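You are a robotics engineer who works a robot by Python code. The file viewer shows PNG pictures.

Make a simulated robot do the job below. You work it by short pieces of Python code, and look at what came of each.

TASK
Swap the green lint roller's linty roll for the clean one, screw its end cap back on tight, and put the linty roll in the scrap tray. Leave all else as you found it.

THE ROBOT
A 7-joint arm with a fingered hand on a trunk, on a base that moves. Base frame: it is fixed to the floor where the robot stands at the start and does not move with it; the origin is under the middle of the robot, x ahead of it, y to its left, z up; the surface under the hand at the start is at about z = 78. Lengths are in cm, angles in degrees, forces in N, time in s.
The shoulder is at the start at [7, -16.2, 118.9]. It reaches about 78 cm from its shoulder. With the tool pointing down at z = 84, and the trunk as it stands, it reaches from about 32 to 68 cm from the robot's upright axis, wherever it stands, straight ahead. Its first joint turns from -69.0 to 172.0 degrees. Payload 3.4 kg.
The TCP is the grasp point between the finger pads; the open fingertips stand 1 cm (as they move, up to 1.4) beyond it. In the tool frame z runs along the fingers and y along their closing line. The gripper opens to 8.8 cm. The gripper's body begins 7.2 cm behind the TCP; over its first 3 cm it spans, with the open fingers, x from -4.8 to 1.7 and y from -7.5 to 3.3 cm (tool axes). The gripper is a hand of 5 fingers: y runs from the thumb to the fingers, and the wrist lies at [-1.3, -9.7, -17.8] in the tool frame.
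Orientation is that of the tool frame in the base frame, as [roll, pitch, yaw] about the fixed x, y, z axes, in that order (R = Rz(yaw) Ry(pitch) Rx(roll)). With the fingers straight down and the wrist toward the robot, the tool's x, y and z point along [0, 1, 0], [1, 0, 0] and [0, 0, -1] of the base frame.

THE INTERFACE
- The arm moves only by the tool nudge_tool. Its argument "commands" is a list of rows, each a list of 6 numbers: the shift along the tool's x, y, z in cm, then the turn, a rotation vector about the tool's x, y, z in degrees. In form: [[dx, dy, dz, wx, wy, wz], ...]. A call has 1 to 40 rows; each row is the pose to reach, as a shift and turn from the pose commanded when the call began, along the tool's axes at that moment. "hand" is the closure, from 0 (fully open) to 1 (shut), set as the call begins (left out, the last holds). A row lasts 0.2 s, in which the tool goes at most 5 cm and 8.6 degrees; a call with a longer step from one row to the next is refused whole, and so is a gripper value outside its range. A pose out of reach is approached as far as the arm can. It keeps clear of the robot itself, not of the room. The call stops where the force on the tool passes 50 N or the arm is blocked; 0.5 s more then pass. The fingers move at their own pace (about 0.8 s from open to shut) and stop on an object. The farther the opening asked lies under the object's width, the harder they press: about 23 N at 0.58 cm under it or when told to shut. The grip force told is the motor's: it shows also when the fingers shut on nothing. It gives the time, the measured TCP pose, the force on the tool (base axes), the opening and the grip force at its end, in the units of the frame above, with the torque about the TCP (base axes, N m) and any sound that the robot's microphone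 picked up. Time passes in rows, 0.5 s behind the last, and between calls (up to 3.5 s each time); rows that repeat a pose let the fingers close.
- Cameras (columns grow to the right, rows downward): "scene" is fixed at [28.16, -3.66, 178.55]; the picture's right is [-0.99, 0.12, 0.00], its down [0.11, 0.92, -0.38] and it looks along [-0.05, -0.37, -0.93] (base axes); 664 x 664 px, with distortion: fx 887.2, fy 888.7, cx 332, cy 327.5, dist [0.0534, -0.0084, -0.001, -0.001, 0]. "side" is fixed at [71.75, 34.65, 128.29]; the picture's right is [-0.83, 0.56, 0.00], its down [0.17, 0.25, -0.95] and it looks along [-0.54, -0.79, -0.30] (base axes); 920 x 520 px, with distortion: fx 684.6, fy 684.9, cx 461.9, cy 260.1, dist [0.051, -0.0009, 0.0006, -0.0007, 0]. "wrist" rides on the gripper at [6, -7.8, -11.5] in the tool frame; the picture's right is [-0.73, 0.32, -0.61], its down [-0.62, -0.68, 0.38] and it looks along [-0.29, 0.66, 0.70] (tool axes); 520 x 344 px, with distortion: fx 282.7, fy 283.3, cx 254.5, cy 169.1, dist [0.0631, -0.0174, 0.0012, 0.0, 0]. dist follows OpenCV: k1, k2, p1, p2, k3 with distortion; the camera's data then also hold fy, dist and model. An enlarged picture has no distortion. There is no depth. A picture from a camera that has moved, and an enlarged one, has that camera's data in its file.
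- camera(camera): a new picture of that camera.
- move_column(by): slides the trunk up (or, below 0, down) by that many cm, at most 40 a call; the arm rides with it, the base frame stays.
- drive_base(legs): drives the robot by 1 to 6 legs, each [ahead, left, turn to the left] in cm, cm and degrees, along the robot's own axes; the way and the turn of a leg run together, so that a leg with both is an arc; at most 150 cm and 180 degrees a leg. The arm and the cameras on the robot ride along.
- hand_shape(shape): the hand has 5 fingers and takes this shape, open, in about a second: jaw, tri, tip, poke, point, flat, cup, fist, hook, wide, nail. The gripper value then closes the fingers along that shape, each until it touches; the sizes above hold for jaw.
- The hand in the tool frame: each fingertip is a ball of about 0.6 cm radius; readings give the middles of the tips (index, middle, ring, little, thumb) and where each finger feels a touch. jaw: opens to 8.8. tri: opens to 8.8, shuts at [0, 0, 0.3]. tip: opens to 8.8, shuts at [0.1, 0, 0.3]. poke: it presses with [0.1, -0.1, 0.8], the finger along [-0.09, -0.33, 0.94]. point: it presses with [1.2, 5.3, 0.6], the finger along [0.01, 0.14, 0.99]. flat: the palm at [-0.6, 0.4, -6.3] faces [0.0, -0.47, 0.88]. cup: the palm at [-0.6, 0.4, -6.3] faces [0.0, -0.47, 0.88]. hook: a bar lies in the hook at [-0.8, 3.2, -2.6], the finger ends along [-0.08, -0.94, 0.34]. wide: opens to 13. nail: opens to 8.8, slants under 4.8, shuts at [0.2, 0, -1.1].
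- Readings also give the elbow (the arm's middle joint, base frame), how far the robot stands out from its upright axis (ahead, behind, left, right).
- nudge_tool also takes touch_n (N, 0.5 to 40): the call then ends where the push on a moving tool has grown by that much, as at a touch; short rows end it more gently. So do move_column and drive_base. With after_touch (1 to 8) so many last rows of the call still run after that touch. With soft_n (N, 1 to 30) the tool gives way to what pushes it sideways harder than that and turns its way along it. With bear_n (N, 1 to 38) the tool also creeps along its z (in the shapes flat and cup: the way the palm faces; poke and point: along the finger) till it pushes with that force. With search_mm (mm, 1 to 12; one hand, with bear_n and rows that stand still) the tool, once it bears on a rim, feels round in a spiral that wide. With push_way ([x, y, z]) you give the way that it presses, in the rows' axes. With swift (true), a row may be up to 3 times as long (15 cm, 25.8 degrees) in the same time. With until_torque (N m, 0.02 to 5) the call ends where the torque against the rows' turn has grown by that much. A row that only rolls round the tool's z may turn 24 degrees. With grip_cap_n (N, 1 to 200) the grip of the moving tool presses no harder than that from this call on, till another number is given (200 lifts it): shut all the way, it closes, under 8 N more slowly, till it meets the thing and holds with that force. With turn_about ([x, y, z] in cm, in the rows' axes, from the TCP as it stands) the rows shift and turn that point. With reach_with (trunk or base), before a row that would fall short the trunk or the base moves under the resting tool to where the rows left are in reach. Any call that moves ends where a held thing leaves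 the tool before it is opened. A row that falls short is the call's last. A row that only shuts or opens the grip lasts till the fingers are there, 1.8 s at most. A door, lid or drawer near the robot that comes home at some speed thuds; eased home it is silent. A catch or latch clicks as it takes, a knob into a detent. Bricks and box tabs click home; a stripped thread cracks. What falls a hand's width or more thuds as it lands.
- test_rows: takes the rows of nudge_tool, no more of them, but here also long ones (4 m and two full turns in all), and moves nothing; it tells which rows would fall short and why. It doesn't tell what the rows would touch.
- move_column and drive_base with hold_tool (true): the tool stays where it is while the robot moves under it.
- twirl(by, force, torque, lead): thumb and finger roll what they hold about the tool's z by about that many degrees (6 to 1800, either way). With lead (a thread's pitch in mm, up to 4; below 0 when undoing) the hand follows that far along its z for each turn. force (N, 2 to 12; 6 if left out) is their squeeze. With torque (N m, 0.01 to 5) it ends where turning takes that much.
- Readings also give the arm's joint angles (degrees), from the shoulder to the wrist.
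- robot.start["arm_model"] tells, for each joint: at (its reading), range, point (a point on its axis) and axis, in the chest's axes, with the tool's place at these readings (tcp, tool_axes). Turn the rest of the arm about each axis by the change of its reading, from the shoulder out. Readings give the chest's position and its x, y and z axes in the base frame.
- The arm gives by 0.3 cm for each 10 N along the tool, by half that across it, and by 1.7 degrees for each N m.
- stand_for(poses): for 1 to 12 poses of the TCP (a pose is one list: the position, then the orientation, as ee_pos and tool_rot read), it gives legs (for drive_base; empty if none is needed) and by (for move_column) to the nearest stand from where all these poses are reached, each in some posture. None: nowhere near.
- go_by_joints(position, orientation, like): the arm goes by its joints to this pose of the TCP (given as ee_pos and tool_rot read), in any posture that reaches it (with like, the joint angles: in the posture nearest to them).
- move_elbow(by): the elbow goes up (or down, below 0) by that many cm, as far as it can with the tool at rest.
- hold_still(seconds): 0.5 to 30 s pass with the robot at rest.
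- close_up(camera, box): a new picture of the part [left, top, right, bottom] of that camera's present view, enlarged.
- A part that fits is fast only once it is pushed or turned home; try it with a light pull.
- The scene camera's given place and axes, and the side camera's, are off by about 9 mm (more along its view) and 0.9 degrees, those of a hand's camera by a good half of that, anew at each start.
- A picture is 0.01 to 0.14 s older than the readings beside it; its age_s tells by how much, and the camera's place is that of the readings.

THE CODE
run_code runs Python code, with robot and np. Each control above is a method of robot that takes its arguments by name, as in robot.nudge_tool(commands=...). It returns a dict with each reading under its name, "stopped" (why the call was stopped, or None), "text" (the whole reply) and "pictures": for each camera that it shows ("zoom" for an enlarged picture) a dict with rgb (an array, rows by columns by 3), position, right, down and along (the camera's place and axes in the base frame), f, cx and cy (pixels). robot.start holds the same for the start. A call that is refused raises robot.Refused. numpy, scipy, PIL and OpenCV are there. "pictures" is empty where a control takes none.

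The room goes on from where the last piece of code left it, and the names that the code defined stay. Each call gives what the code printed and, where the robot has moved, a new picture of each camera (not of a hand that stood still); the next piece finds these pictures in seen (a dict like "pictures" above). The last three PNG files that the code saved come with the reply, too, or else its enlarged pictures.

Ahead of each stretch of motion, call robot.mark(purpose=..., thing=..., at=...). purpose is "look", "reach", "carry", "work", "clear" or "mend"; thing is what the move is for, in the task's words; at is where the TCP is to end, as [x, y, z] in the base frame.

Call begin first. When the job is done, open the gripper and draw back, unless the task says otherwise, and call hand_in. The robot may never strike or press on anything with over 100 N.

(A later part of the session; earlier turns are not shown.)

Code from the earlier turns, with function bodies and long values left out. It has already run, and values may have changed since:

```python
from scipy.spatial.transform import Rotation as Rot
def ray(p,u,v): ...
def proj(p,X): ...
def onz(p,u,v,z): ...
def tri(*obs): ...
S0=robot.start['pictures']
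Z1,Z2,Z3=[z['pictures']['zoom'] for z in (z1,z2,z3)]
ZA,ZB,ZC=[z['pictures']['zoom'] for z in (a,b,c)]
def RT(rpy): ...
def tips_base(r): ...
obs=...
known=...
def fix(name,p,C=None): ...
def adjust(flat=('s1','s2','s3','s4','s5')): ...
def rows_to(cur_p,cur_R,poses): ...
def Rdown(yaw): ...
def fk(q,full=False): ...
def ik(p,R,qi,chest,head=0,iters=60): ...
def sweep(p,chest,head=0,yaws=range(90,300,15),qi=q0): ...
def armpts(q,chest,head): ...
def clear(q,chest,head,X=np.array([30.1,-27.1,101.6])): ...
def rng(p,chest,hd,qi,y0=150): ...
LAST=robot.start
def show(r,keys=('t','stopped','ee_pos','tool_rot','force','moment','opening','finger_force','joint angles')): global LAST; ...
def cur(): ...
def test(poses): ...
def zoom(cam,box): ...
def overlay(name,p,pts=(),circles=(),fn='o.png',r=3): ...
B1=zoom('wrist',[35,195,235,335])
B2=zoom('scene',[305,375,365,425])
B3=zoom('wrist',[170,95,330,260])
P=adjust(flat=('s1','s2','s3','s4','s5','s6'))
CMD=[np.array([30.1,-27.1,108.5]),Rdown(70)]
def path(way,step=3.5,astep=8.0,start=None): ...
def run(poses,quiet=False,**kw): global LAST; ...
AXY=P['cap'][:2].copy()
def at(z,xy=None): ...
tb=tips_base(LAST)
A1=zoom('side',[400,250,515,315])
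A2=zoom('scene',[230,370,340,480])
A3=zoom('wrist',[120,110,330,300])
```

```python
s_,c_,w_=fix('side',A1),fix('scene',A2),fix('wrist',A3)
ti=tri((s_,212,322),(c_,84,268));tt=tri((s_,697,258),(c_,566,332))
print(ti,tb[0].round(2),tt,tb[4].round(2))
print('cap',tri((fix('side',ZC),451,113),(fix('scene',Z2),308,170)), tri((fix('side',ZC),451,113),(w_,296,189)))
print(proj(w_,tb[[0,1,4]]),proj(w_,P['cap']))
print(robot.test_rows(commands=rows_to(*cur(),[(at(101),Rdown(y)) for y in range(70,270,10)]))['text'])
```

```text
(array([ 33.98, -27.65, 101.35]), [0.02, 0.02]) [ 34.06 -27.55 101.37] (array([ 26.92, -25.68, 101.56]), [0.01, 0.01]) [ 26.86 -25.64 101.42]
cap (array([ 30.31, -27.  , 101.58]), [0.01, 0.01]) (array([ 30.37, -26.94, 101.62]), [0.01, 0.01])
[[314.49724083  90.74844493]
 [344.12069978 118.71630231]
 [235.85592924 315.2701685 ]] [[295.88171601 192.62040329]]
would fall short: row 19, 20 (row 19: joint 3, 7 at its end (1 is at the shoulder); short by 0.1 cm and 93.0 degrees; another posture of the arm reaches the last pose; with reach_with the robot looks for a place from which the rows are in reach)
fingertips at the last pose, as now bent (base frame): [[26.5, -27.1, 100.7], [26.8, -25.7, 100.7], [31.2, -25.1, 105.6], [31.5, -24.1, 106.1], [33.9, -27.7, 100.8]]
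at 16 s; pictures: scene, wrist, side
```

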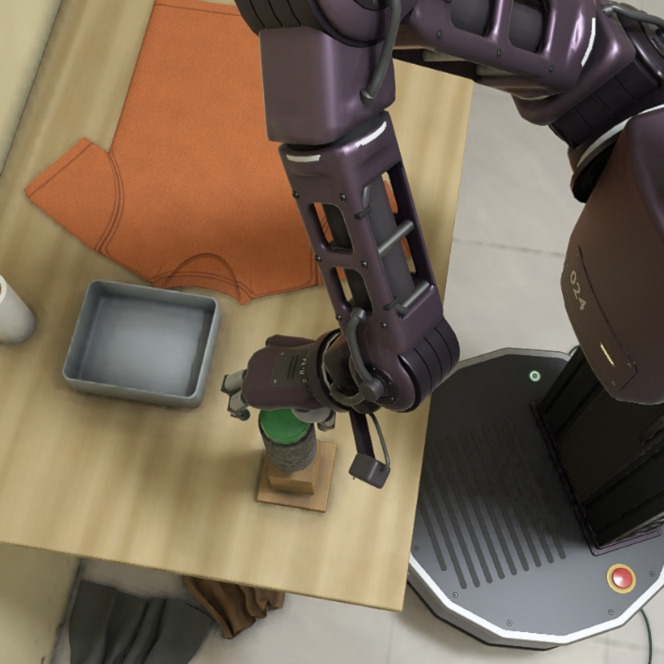

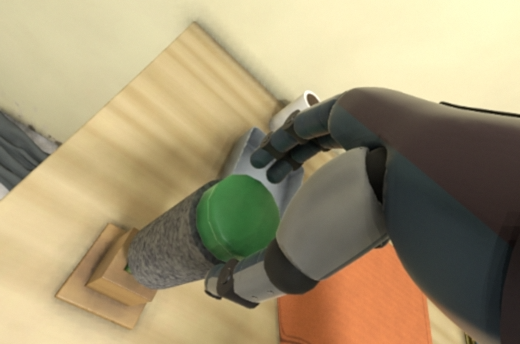

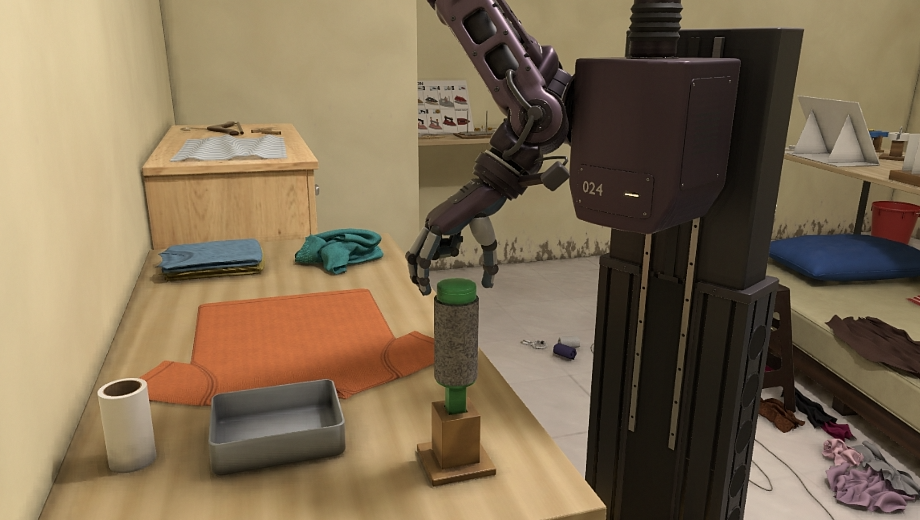

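```python
AXY=np.array([30.31,-27.0])
robot.mark(purpose='reach',thing="lint roller's end cap",at=at(100.95).tolist())
r=run([(at(100.95),Rdown(70))])
r=run([(at(100.95),Rdown(70))],hand=1.0)
A1=zoom('side',[400,250,515,315]);A2=zoom('side',[350,350,570,490])
```

```text
t: 16.3 | ee_pos: [30.35, -27.14, 101.08] | tool_rot: [-179.8, 0.1, 69.9] | force: [0.0, 0.1, -0.2] | moment: [-0.01, -0.05, 0.0] | opening: 5.86 | finger_force: 0.1 | fingertips: [[0.7, 3.73, 0.21], [-0.74, 3.74, 0.29], [-2.15, -0.59, -4.62], [-3.06, -0.68, -5.09], [0.02, -3.69, 0.18]] | joint angles: [132.6, 3.4, -130.4, 130.0, 81.9, -68.0, 148.8] | joints allow a turn about the tool's z of: [80.0, -80.0]
t: 17.6 | ee_pos: [30.3, -27.09, 101.07] | tool_rot: [-179.9, 0.0, 69.9] | force: [0.1, 0.2, 0.1] | mean force: [0.23, -0.04, 0.04] | moment: [-0.01, -0.02, -0.02] | opening: 3.81 | finger_force: 19.4 | fingertips: [[0.65, 2.45, 0.34], [-0.77, 2.38, 0.33], [-2.12, -0.57, -4.79], [-3.09, -0.68, -5.23], [-0.01, -2.58, 0.24]] | touch: [[0.58, 2.21, 0.33], [-0.63, 2.08, 0.31], -, -, [-0.12, -2.17, 0.32]] | joint angles: [132.5, 3.3, -130.4, 130.0, 81.9, -68.0, 148.9] | joints allow a turn about the tool's z of: [80.0, -80.0]
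at 18 s; pictures: scene, wrist, side, 047_zoom.png, 048_zoom.png
```

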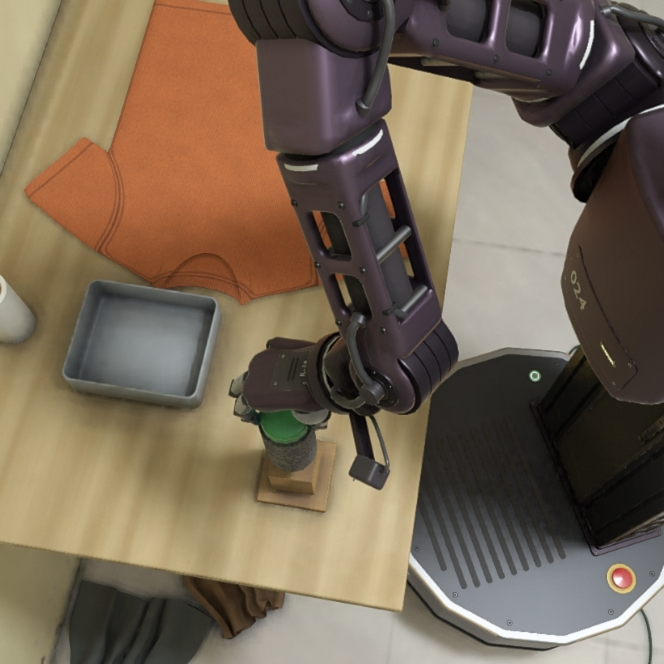

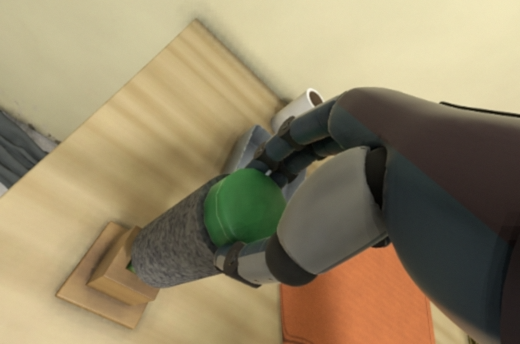

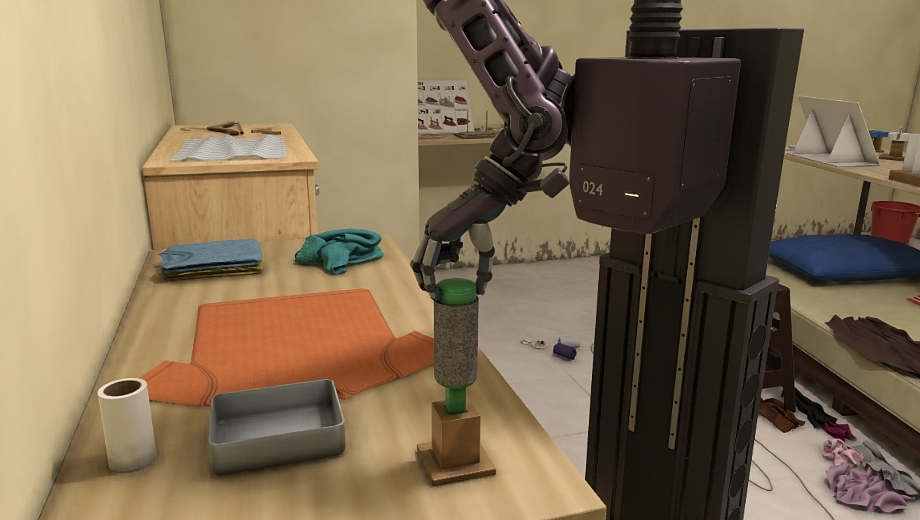

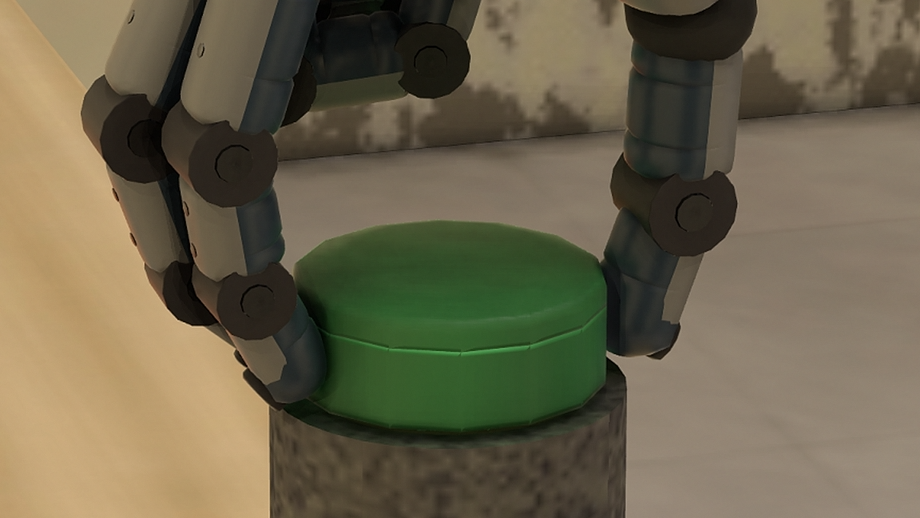

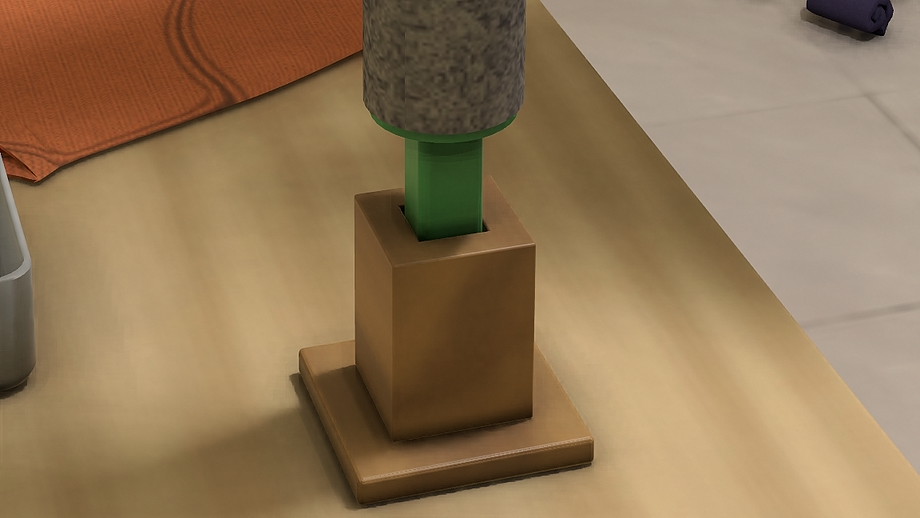

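```python
robot.mark(purpose='work',thing="unscrew the end cap",at=at(101.0).tolist())
r=run([(at(100.95+0.002*k),Rdown(70+6*k)) for k in range(1,5)],until_torque=1.5)
A1=zoom('side',[400,250,515,315]);A2=zoom('side',[350,350,570,490])
```

```text
t: 19.0 | ee_pos: [30.36, -27.0, 101.02] | tool_rot: [179.9, 0.1, 93.7] | force: [0.0, -0.3, 0.1] | moment: [-0.01, 0.06, -0.22] | opening: 3.16 | finger_force: 23.0 | fingertips: [[0.75, 2.44, 0.31], [-0.78, 2.18, 0.22], [-2.11, -0.5, -5.45], [-3.14, -0.5, -5.87], [0.24, -2.42, 0.32]] | touch: [[0.67, 2.04, 0.27], [-0.67, 2.0, 0.29], -, -, [0.16, -2.14, 0.18]] | joint angles: [128.6, 13.6, -129.1, 136.8, 63.5, -66.5, 133.6] | joints allow a turn about the tool's z of: [110.0, -60.0]
at 19 s; pictures: scene, wrist, side, 051_zoom.png, 052_zoom.png
```

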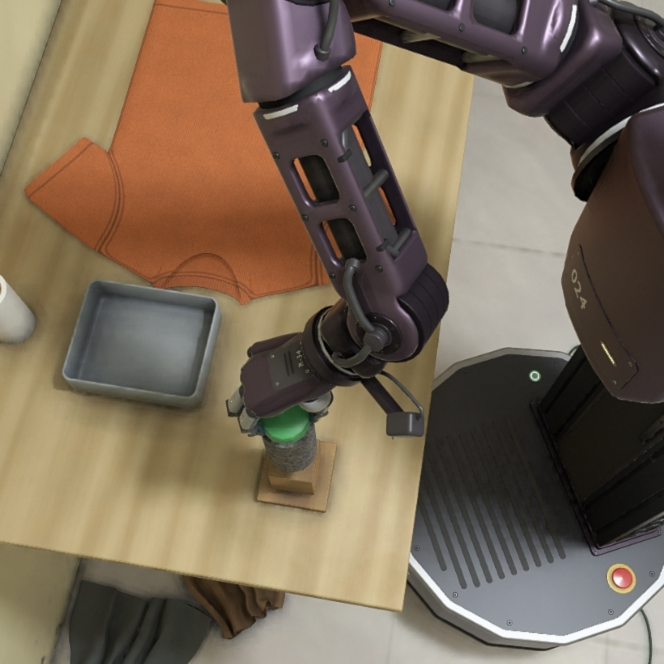

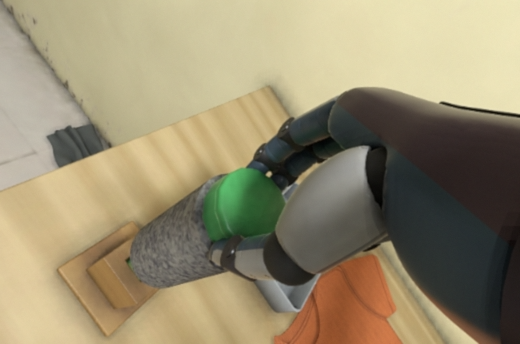

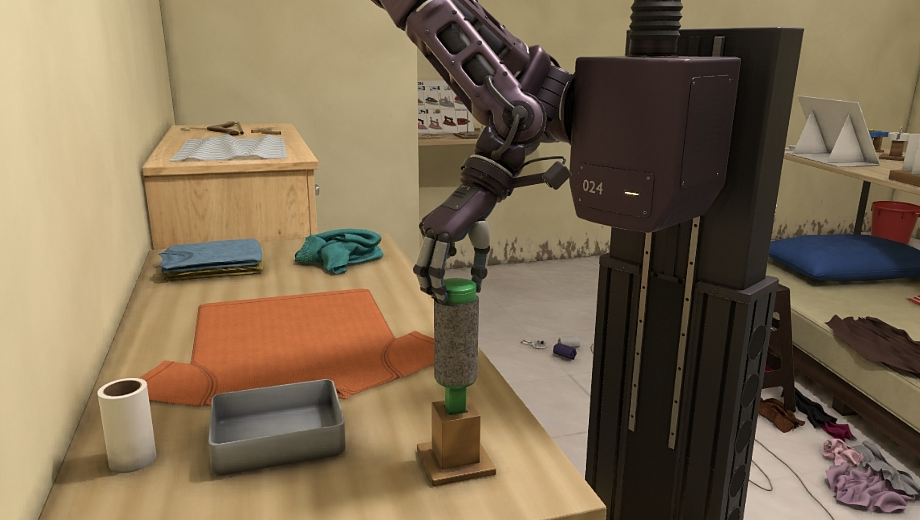

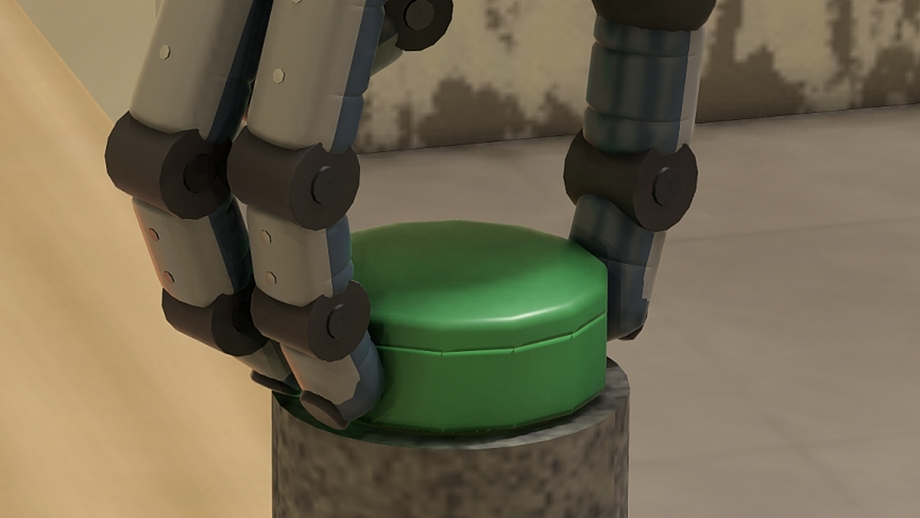

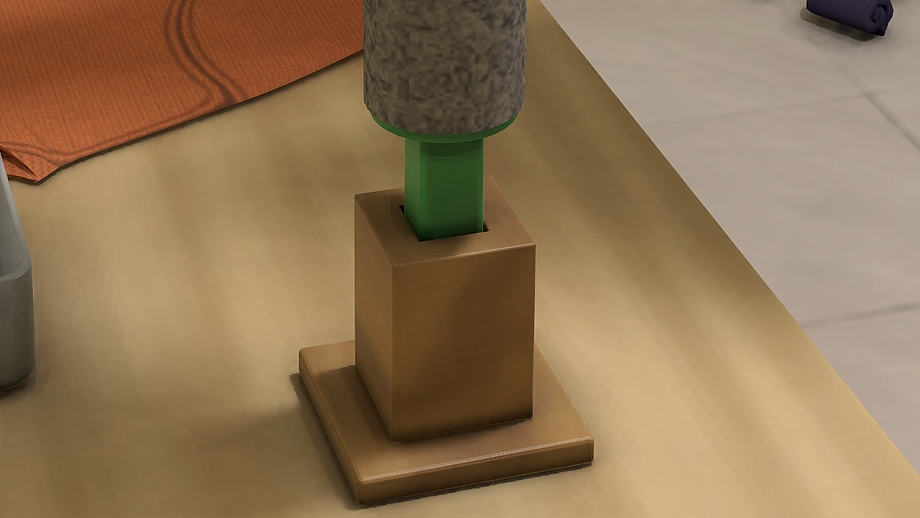

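```python
def turn(y0,y1,z0,z1,step=12,xy=None):
    n=int(np.ceil(abs(y1-y0)/step))
    return [(at(z0+(z1-z0)*k/n,xy),Rdown(y0+(y1-y0)*k/n)) for k in range(1,n+1)]
ps=turn(94,235,100.96,101.06)
test(ps)
robot.mark(purpose='work',thing="unscrew the end cap",at=at(101.06).tolist())
r=run(ps,until_torque=1.0)
A1=zoom('side',[400,250,515,315]);A2=zoom('side',[350,350,570,490])
```

```text
every row is in reach

t: 21.7 | ee_pos: [30.39, -26.89, 101.09] | tool_rot: [179.6, -0.2, -125.0] | force: [-0.6, -0.3, 0.7] | moment: [-0.01, 0.01, 0.0] | opening: 3.1 | finger_force: 23.1 | fingertips: [[0.76, 2.27, 0.31], [-0.78, 2.18, 0.22], [-2.14, -0.39, -5.53], [-3.03, -0.45, -5.94], [0.18, -2.51, 0.25]] | touch: [[0.56, 2.08, 0.32], [-0.57, 1.94, 0.24], -, -, [0.11, -2.13, 0.24]] | joint angles: [99.4, 32.6, -102.8, 99.9, 133.5, -70.4, -78.3] | joints allow a turn about the tool's z of: [60.0, -60.0]
at 22 s; pictures: scene, wrist, side, 056_zoom.png, 057_zoom.png
```

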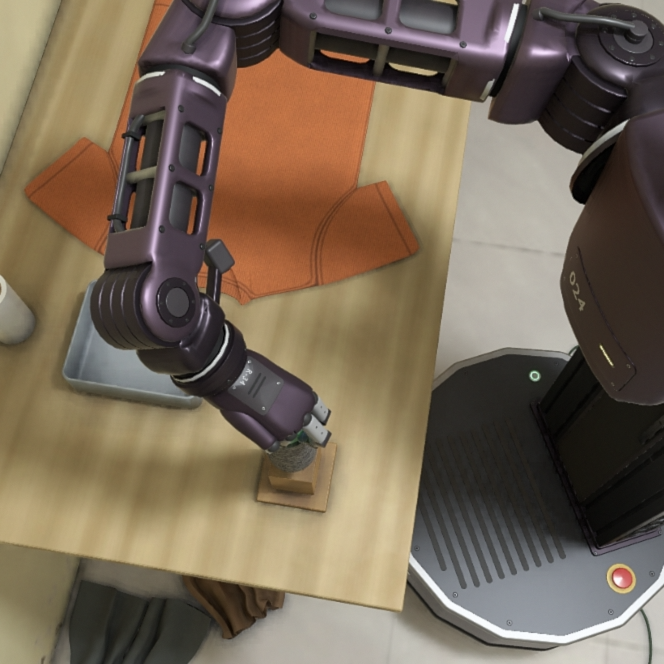

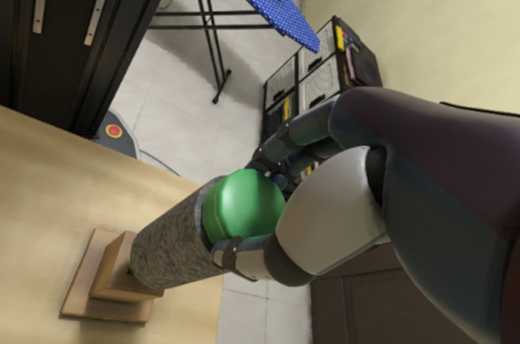

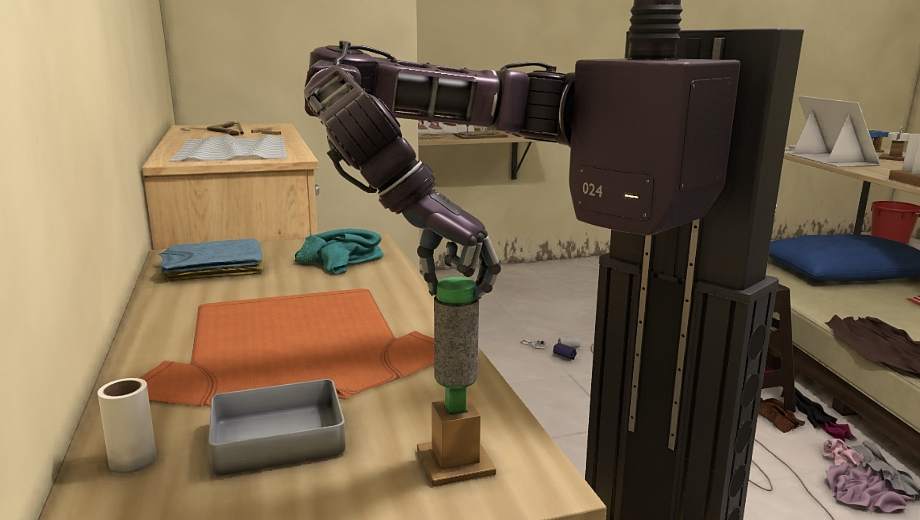

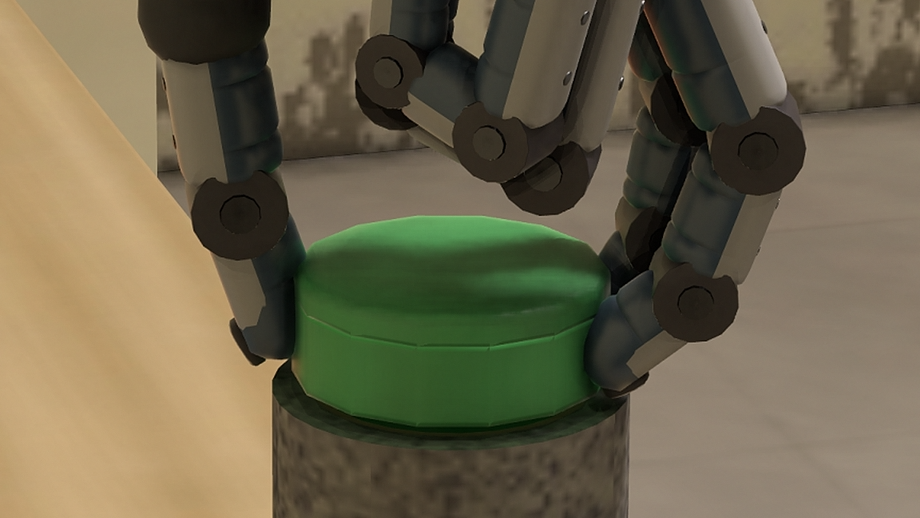

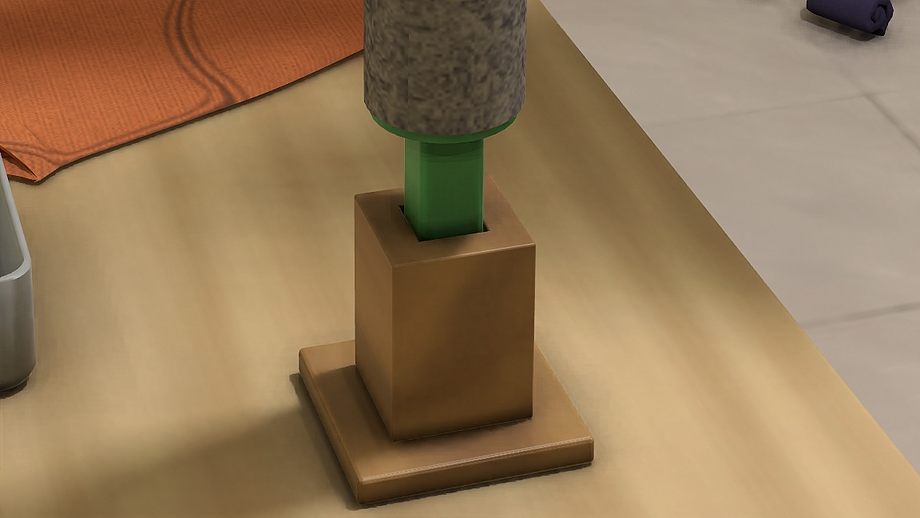

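```python
back=[(at(101.06),Rdown(235))]+turn(235,70,101.06,101.06,step=17)
test(back)
robot.mark(purpose='reach',thing="end cap, for the next unscrewing stroke",at=at(101.06).tolist())
r=run(back,hand=0.28)
```

```text
every row is in reach

t: 25.5 | ee_pos: [30.44, -26.93, 101.14] | tool_rot: [180.0, -0.3, 69.9] | force: [-0.9, -0.2, -0.5] | moment: [0.0, -0.03, -0.02] | opening: 6.19 | finger_force: 0.0 | fingertips: [[0.66, 3.83, 0.28], [-0.66, 3.77, 0.21], [-2.13, -0.6, -4.67], [-3.01, -0.73, -5.2], [-0.04, -3.79, 0.25]] | joint angles: [128.5, 6.5, -126.5, 130.0, 80.3, -73.9, 148.2] | joints allow a turn about the tool's z of: [80.0, -90.0]
at 26 s; pictures: scene, wrist, side
```

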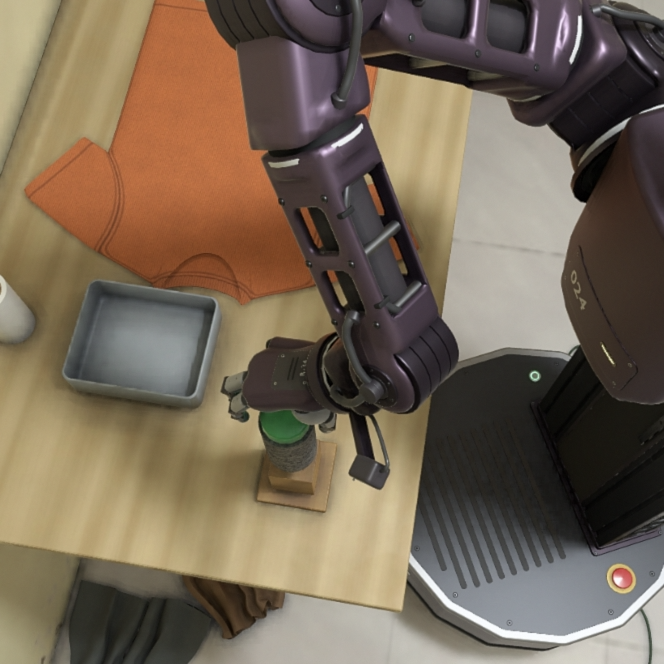

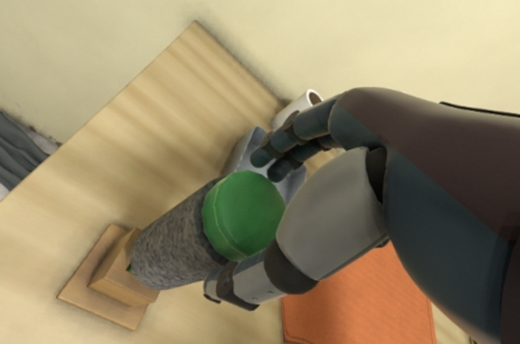

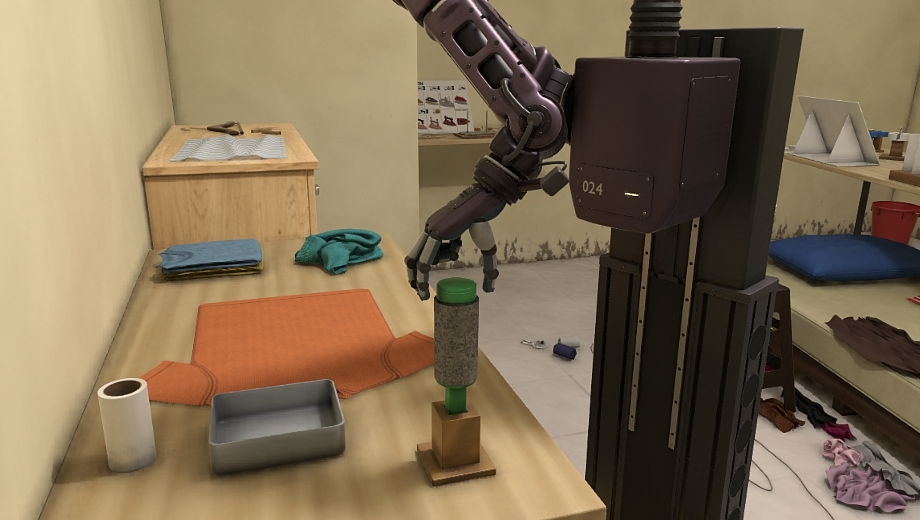

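```python
robot.mark(purpose='work',thing="unscrew the end cap",at=at(101.5).tolist())
ps=[(at(101.06),Rdown(70))]+turn(70,211,101.06,101.16)+turn(211,235,101.16,101.5)
r=run(ps,hand=1.0,grip_cap_n=14,until_torque=1.0)
A1=zoom('side',[400,250,515,315]);A2=zoom('side',[350,350,570,490])
```

```text
t: 30.1 | ee_pos: [30.3, -26.93, 101.4] | tool_rot: [179.8, 0.0, -124.9] | force: [-0.8, 1.2, -2.5] | moment: [0.02, 0.08, -0.04] | opening: 3.69 | finger_force: 14.2 | fingertips: [[0.83, 2.4, 0.28], [-0.77, 2.61, 0.34], [-2.09, -0.36, -5.5], [-3.13, -0.38, -5.97], [0.0, -2.51, 0.18]] | touch: [[0.66, 2.11, 0.22], [-0.63, 2.23, 0.32], -, -, [0.02, -2.17, -0.02]] | joint angles: [100.8, 32.6, -103.8, 100.1, 134.6, -70.0, -78.8] | joints allow a turn about the tool's z of: [60.0, -60.0]
at 30 s; pictures: scene, wrist, side, 063_zoom.png, 064_zoom.png
```

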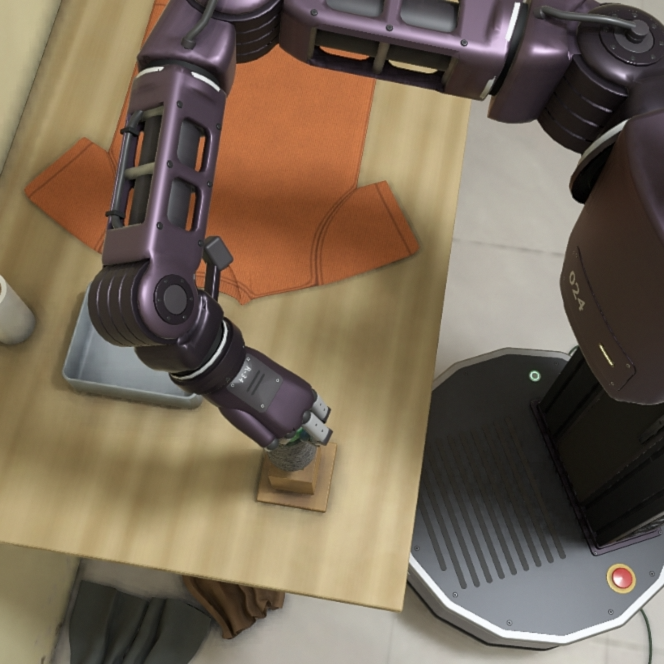

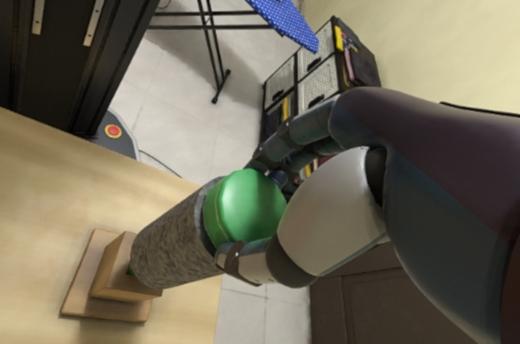

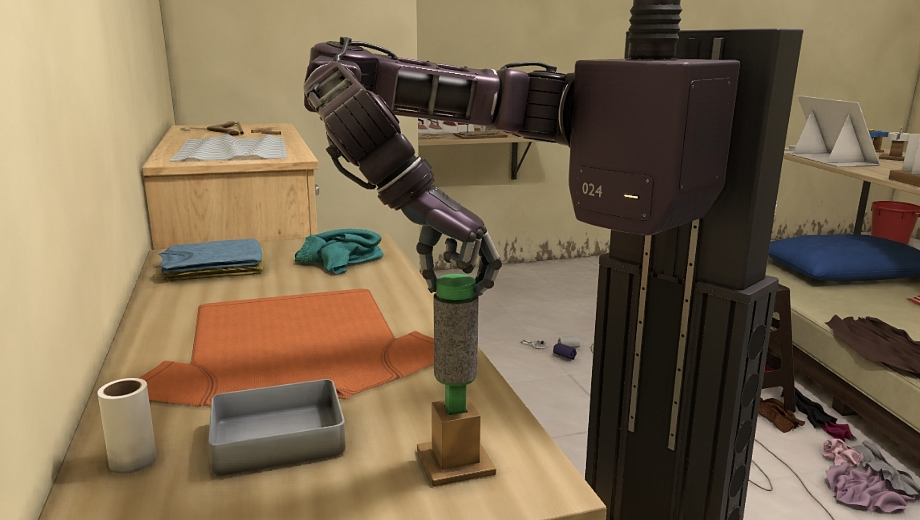

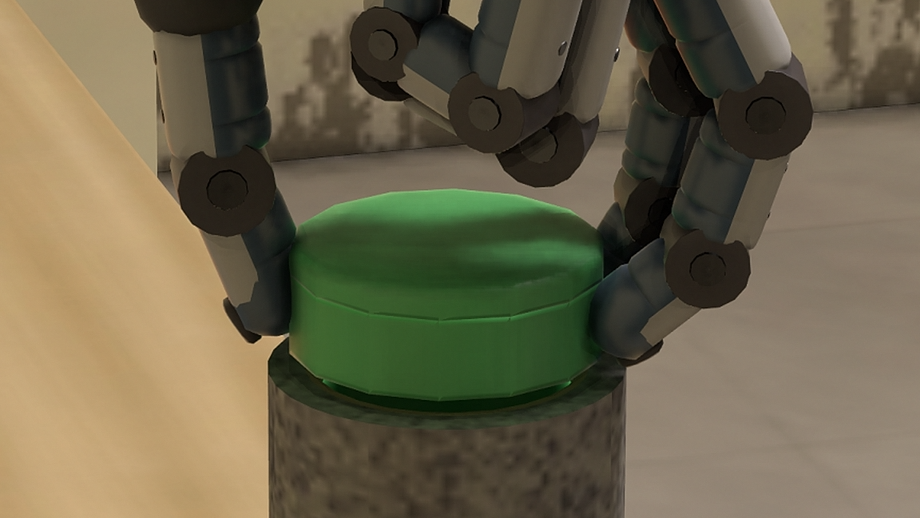

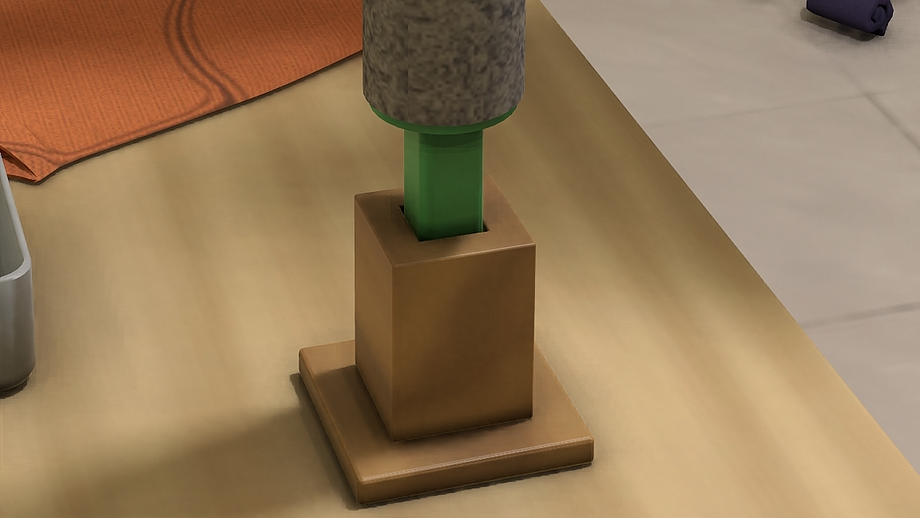

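```python
robot.mark(purpose='work',thing="unscrew the end cap",at=at(101.17).tolist())
r=run([(at(101.17),Rdown(235))])
robot.mark(purpose='reach',thing="end cap, for the next unscrewing stroke",at=at(101.13).tolist())
r=run([(at(101.17),Rdown(235))]+turn(235,70,101.17,101.13,step=17),hand=0.28)
A0=zoom('side',[400,250,515,315])
robot.mark(purpose='work',thing="unscrew the end cap",at=at(101.5).tolist())
ps=[(at(101.13),Rdown(70))]+turn(70,211,101.13,101.22)+turn(211,235,101.22,101.52)
r=run(ps,hand=1.0,until_torque=1.0)
A1=zoom('side',[400,250,515,315]);A2=zoom('side',[350,350,570,490])
```

```text
t: 30.6 | ee_pos: [30.33, -26.96, 101.17] | tool_rot: [179.9, 0.1, -125.0] | force: [-1.0, 0.6, -0.4] | moment: [0.09, 0.0, -0.04] | opening: 3.69 | finger_force: 10.0 | fingertips: [[0.83, 2.4, 0.28], [-0.77, 2.61, 0.34], [-2.09, -0.36, -5.5], [-3.13, -0.38, -5.97], [0.0, -2.51, 0.18]] | touch: [[0.69, 2.05, 0.26], [-0.57, 2.22, 0.28], -, -, [-0.02, -2.22, 0.1]] | joint angles: [100.5, 32.6, -103.8, 100.1, 134.2, -69.7, -78.8] | joints allow a turn about the tool's z of: [60.0, -60.0]
t: 34.4 | ee_pos: [30.24, -26.99, 101.05] | tool_rot: [-179.9, -0.1, 69.8] | force: [-0.3, -1.0, 0.3] | moment: [0.01, 0.01, 0.0] | opening: 6.34 | finger_force: 0.0 | fingertips: [[0.8, 3.67, 0.3], [-0.75, 3.81, 0.35], [-2.06, -0.6, -4.62], [-3.04, -0.74, -5.18], [0.05, -3.8, 0.33]] | joint angles: [129.6, 5.8, -127.2, 130.0, 81.1, -72.7, 148.1] | joints allow a turn about the tool's z of: [80.0, -90.0]
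t: 38.7 | ee_pos: [30.34, -26.86, 101.33] | tool_rot: [179.6, 0.2, -124.9] | force: [-1.6, 0.6, -4.4] | moment: [0.05, 0.07, -0.03] | opening: 3.68 | finger_force: 13.7 | fingertips: [[0.69, 2.36, 0.28], [-0.7, 2.3, 0.28], [-2.09, -0.39, -5.43], [-3.06, -0.55, -5.93], [0.03, -2.6, 0.19]] | touch: [[0.45, 2.08, 0.35], [-0.57, 2.0, 0.22], -, -, [0.04, -2.28, 0.16]] | joint angles: [99.3, 32.8, -102.9, 100.1, 133.2, -70.0, -78.7] | joints allow a turn about the tool's z of: [60.0, -60.0]
at 39 s; pictures: scene, wrist, side, 068_zoom.png, 070_zoom.png, 071_zoom.png
```

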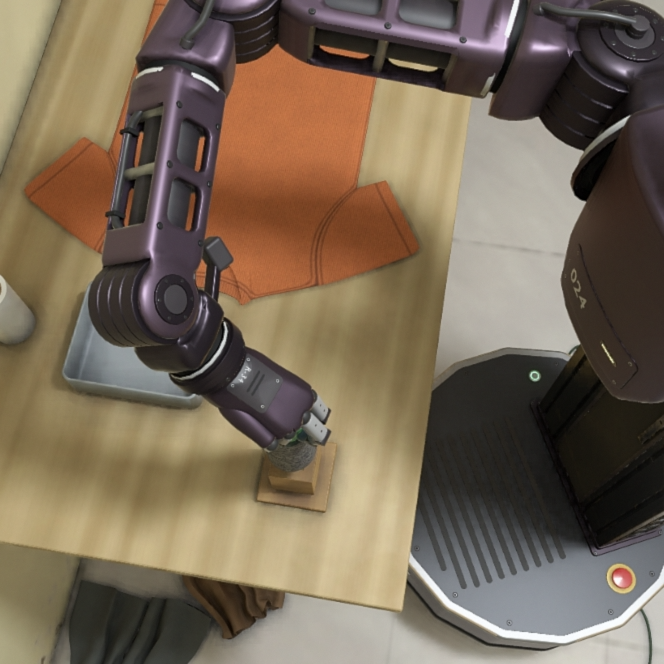

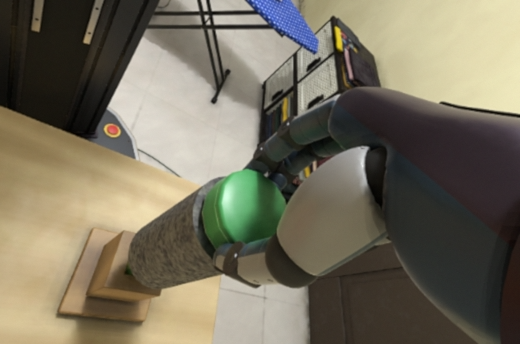

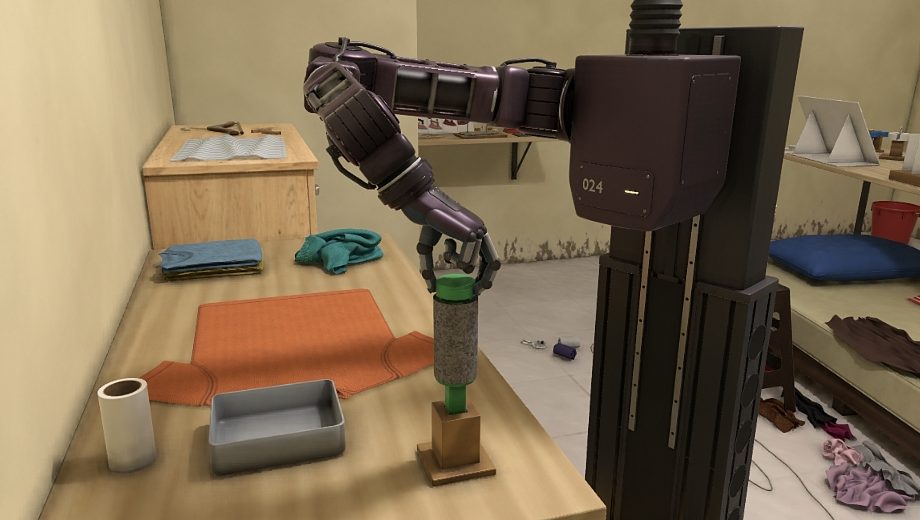

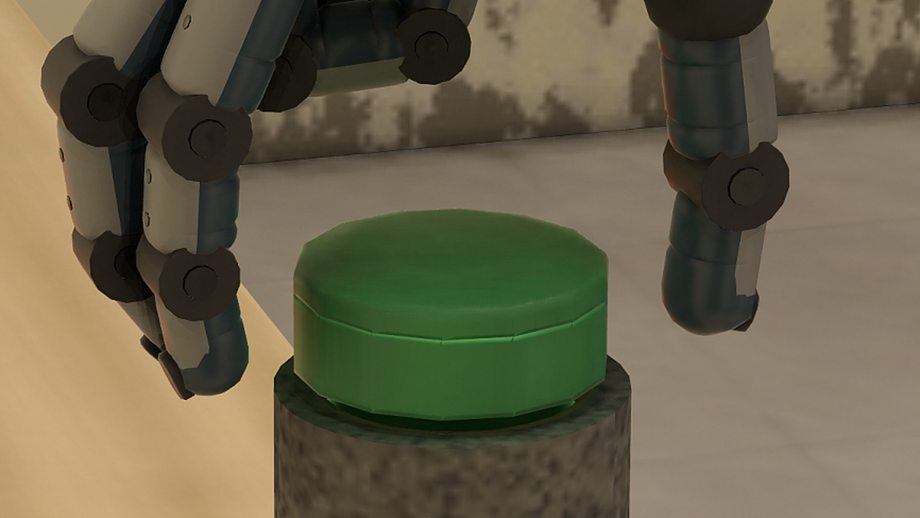

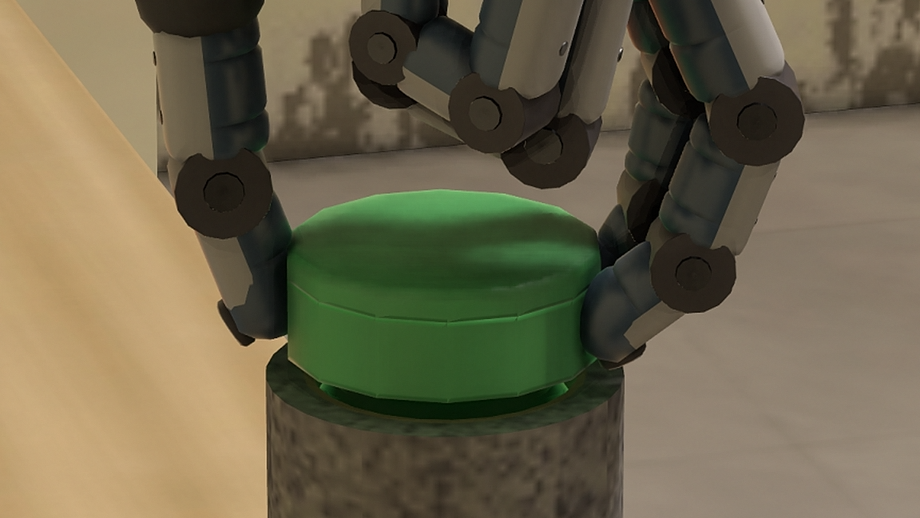

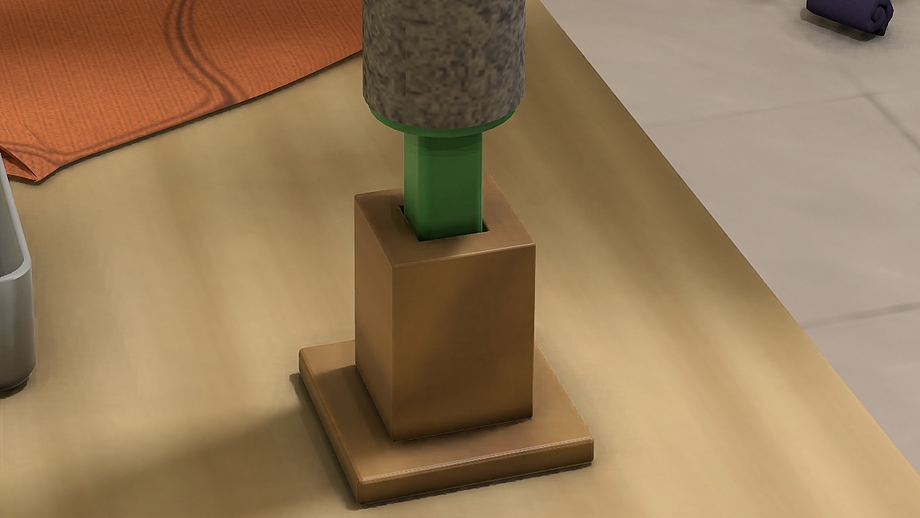

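```python
def undo_stroke(zrest,zgrip,lift=0.25):
    robot.mark(purpose='work',thing="unscrew the end cap",at=at(zrest).tolist())
    run([(at(zrest),Rdown(235))])
    robot.mark(purpose='reach',thing="end cap, for the next unscrewing stroke",at=at(zgrip).tolist())
    run([(at(zrest),Rdown(235))]+turn(235,70,zrest,zgrip,step=17),hand=0.28)
    zoom('side',[400,250,515,315])
    robot.mark(purpose='work',thing="unscrew the end cap",at=at(zgrip+0.09+lift).tolist())
    ps=[(at(zgrip),Rdown(70))]+turn(70,211,zgrip,zgrip+0.08)+turn(211,235,zgrip+0.08,zgrip+0.09+lift)
    run(ps,hand=1.0,until_torque=1.0)
    zoom('side',[400,250,515,315]);zoom('side',[350,350,570,490])
undo_stroke(101.23,101.25)
```

```text
t: 39.3 | ee_pos: [30.32, -27.07, 101.14] | tool_rot: [179.9, 0.2, -125.0] | force: [-1.2, 0.7, 0.7] | moment: [0.05, 0.03, -0.04] | opening: 3.68 | finger_force: 14.4 | fingertips: [[0.69, 2.36, 0.28], [-0.7, 2.3, 0.28], [-2.09, -0.39, -5.43], [-3.06, -0.55, -5.93], [0.03, -2.6, 0.19]] | touch: [[0.51, 2.02, 0.27], [-0.61, 1.94, 0.3], -, -, [-0.04, -2.3, 0.15]] | joint angles: [99.1, 32.8, -103.0, 100.2, 133.0, -69.8, -78.6] | joints allow a turn about the tool's z of: [60.0, -60.0]
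t: 43.0 | ee_pos: [30.34, -27.08, 101.19] | tool_rot: [-179.8, -0.3, 69.7] | force: [0.6, 0.3, -0.1] | moment: [0.0, 0.03, -0.01] | opening: 6.37 | finger_force: 0.0 | fingertips: [[0.79, 3.75, 0.3], [-0.68, 3.89, 0.35], [-2.13, -0.57, -4.63], [-3.11, -0.74, -5.25], [0.01, -3.9, 0.32]] | joint angles: [128.4, 7.3, -125.7, 130.0, 80.7, -74.7, 147.5] | joints allow a turn about the tool's z of: [80.0, -90.0]
t: 47.4 | ee_pos: [30.31, -27.09, 101.51] | tool_rot: [179.5, 0.2, -124.8] | force: [0.4, 0.1, -2.1] | moment: [0.03, 0.02, -0.02] | opening: 3.51 | finger_force: 13.6 | fingertips: [[0.82, 2.3, 0.29], [-0.67, 2.39, 0.35], [-2.14, -0.36, -5.55], [-3.08, -0.55, -5.9], [0.06, -2.56, 0.39]] | touch: [[0.69, 1.95, 0.15], [-0.47, 2.11, 0.3], -, -, [0.01, -2.31, 0.09]] | joint angles: [99.4, 33.0, -102.5, 100.1, 133.5, -70.5, -78.6] | joints allow a turn about the tool's z of: [60.0, -60.0]
at 47 s; pictures: scene, wrist, side, 075_zoom.png, 077_zoom.png, 078_zoom.png
```

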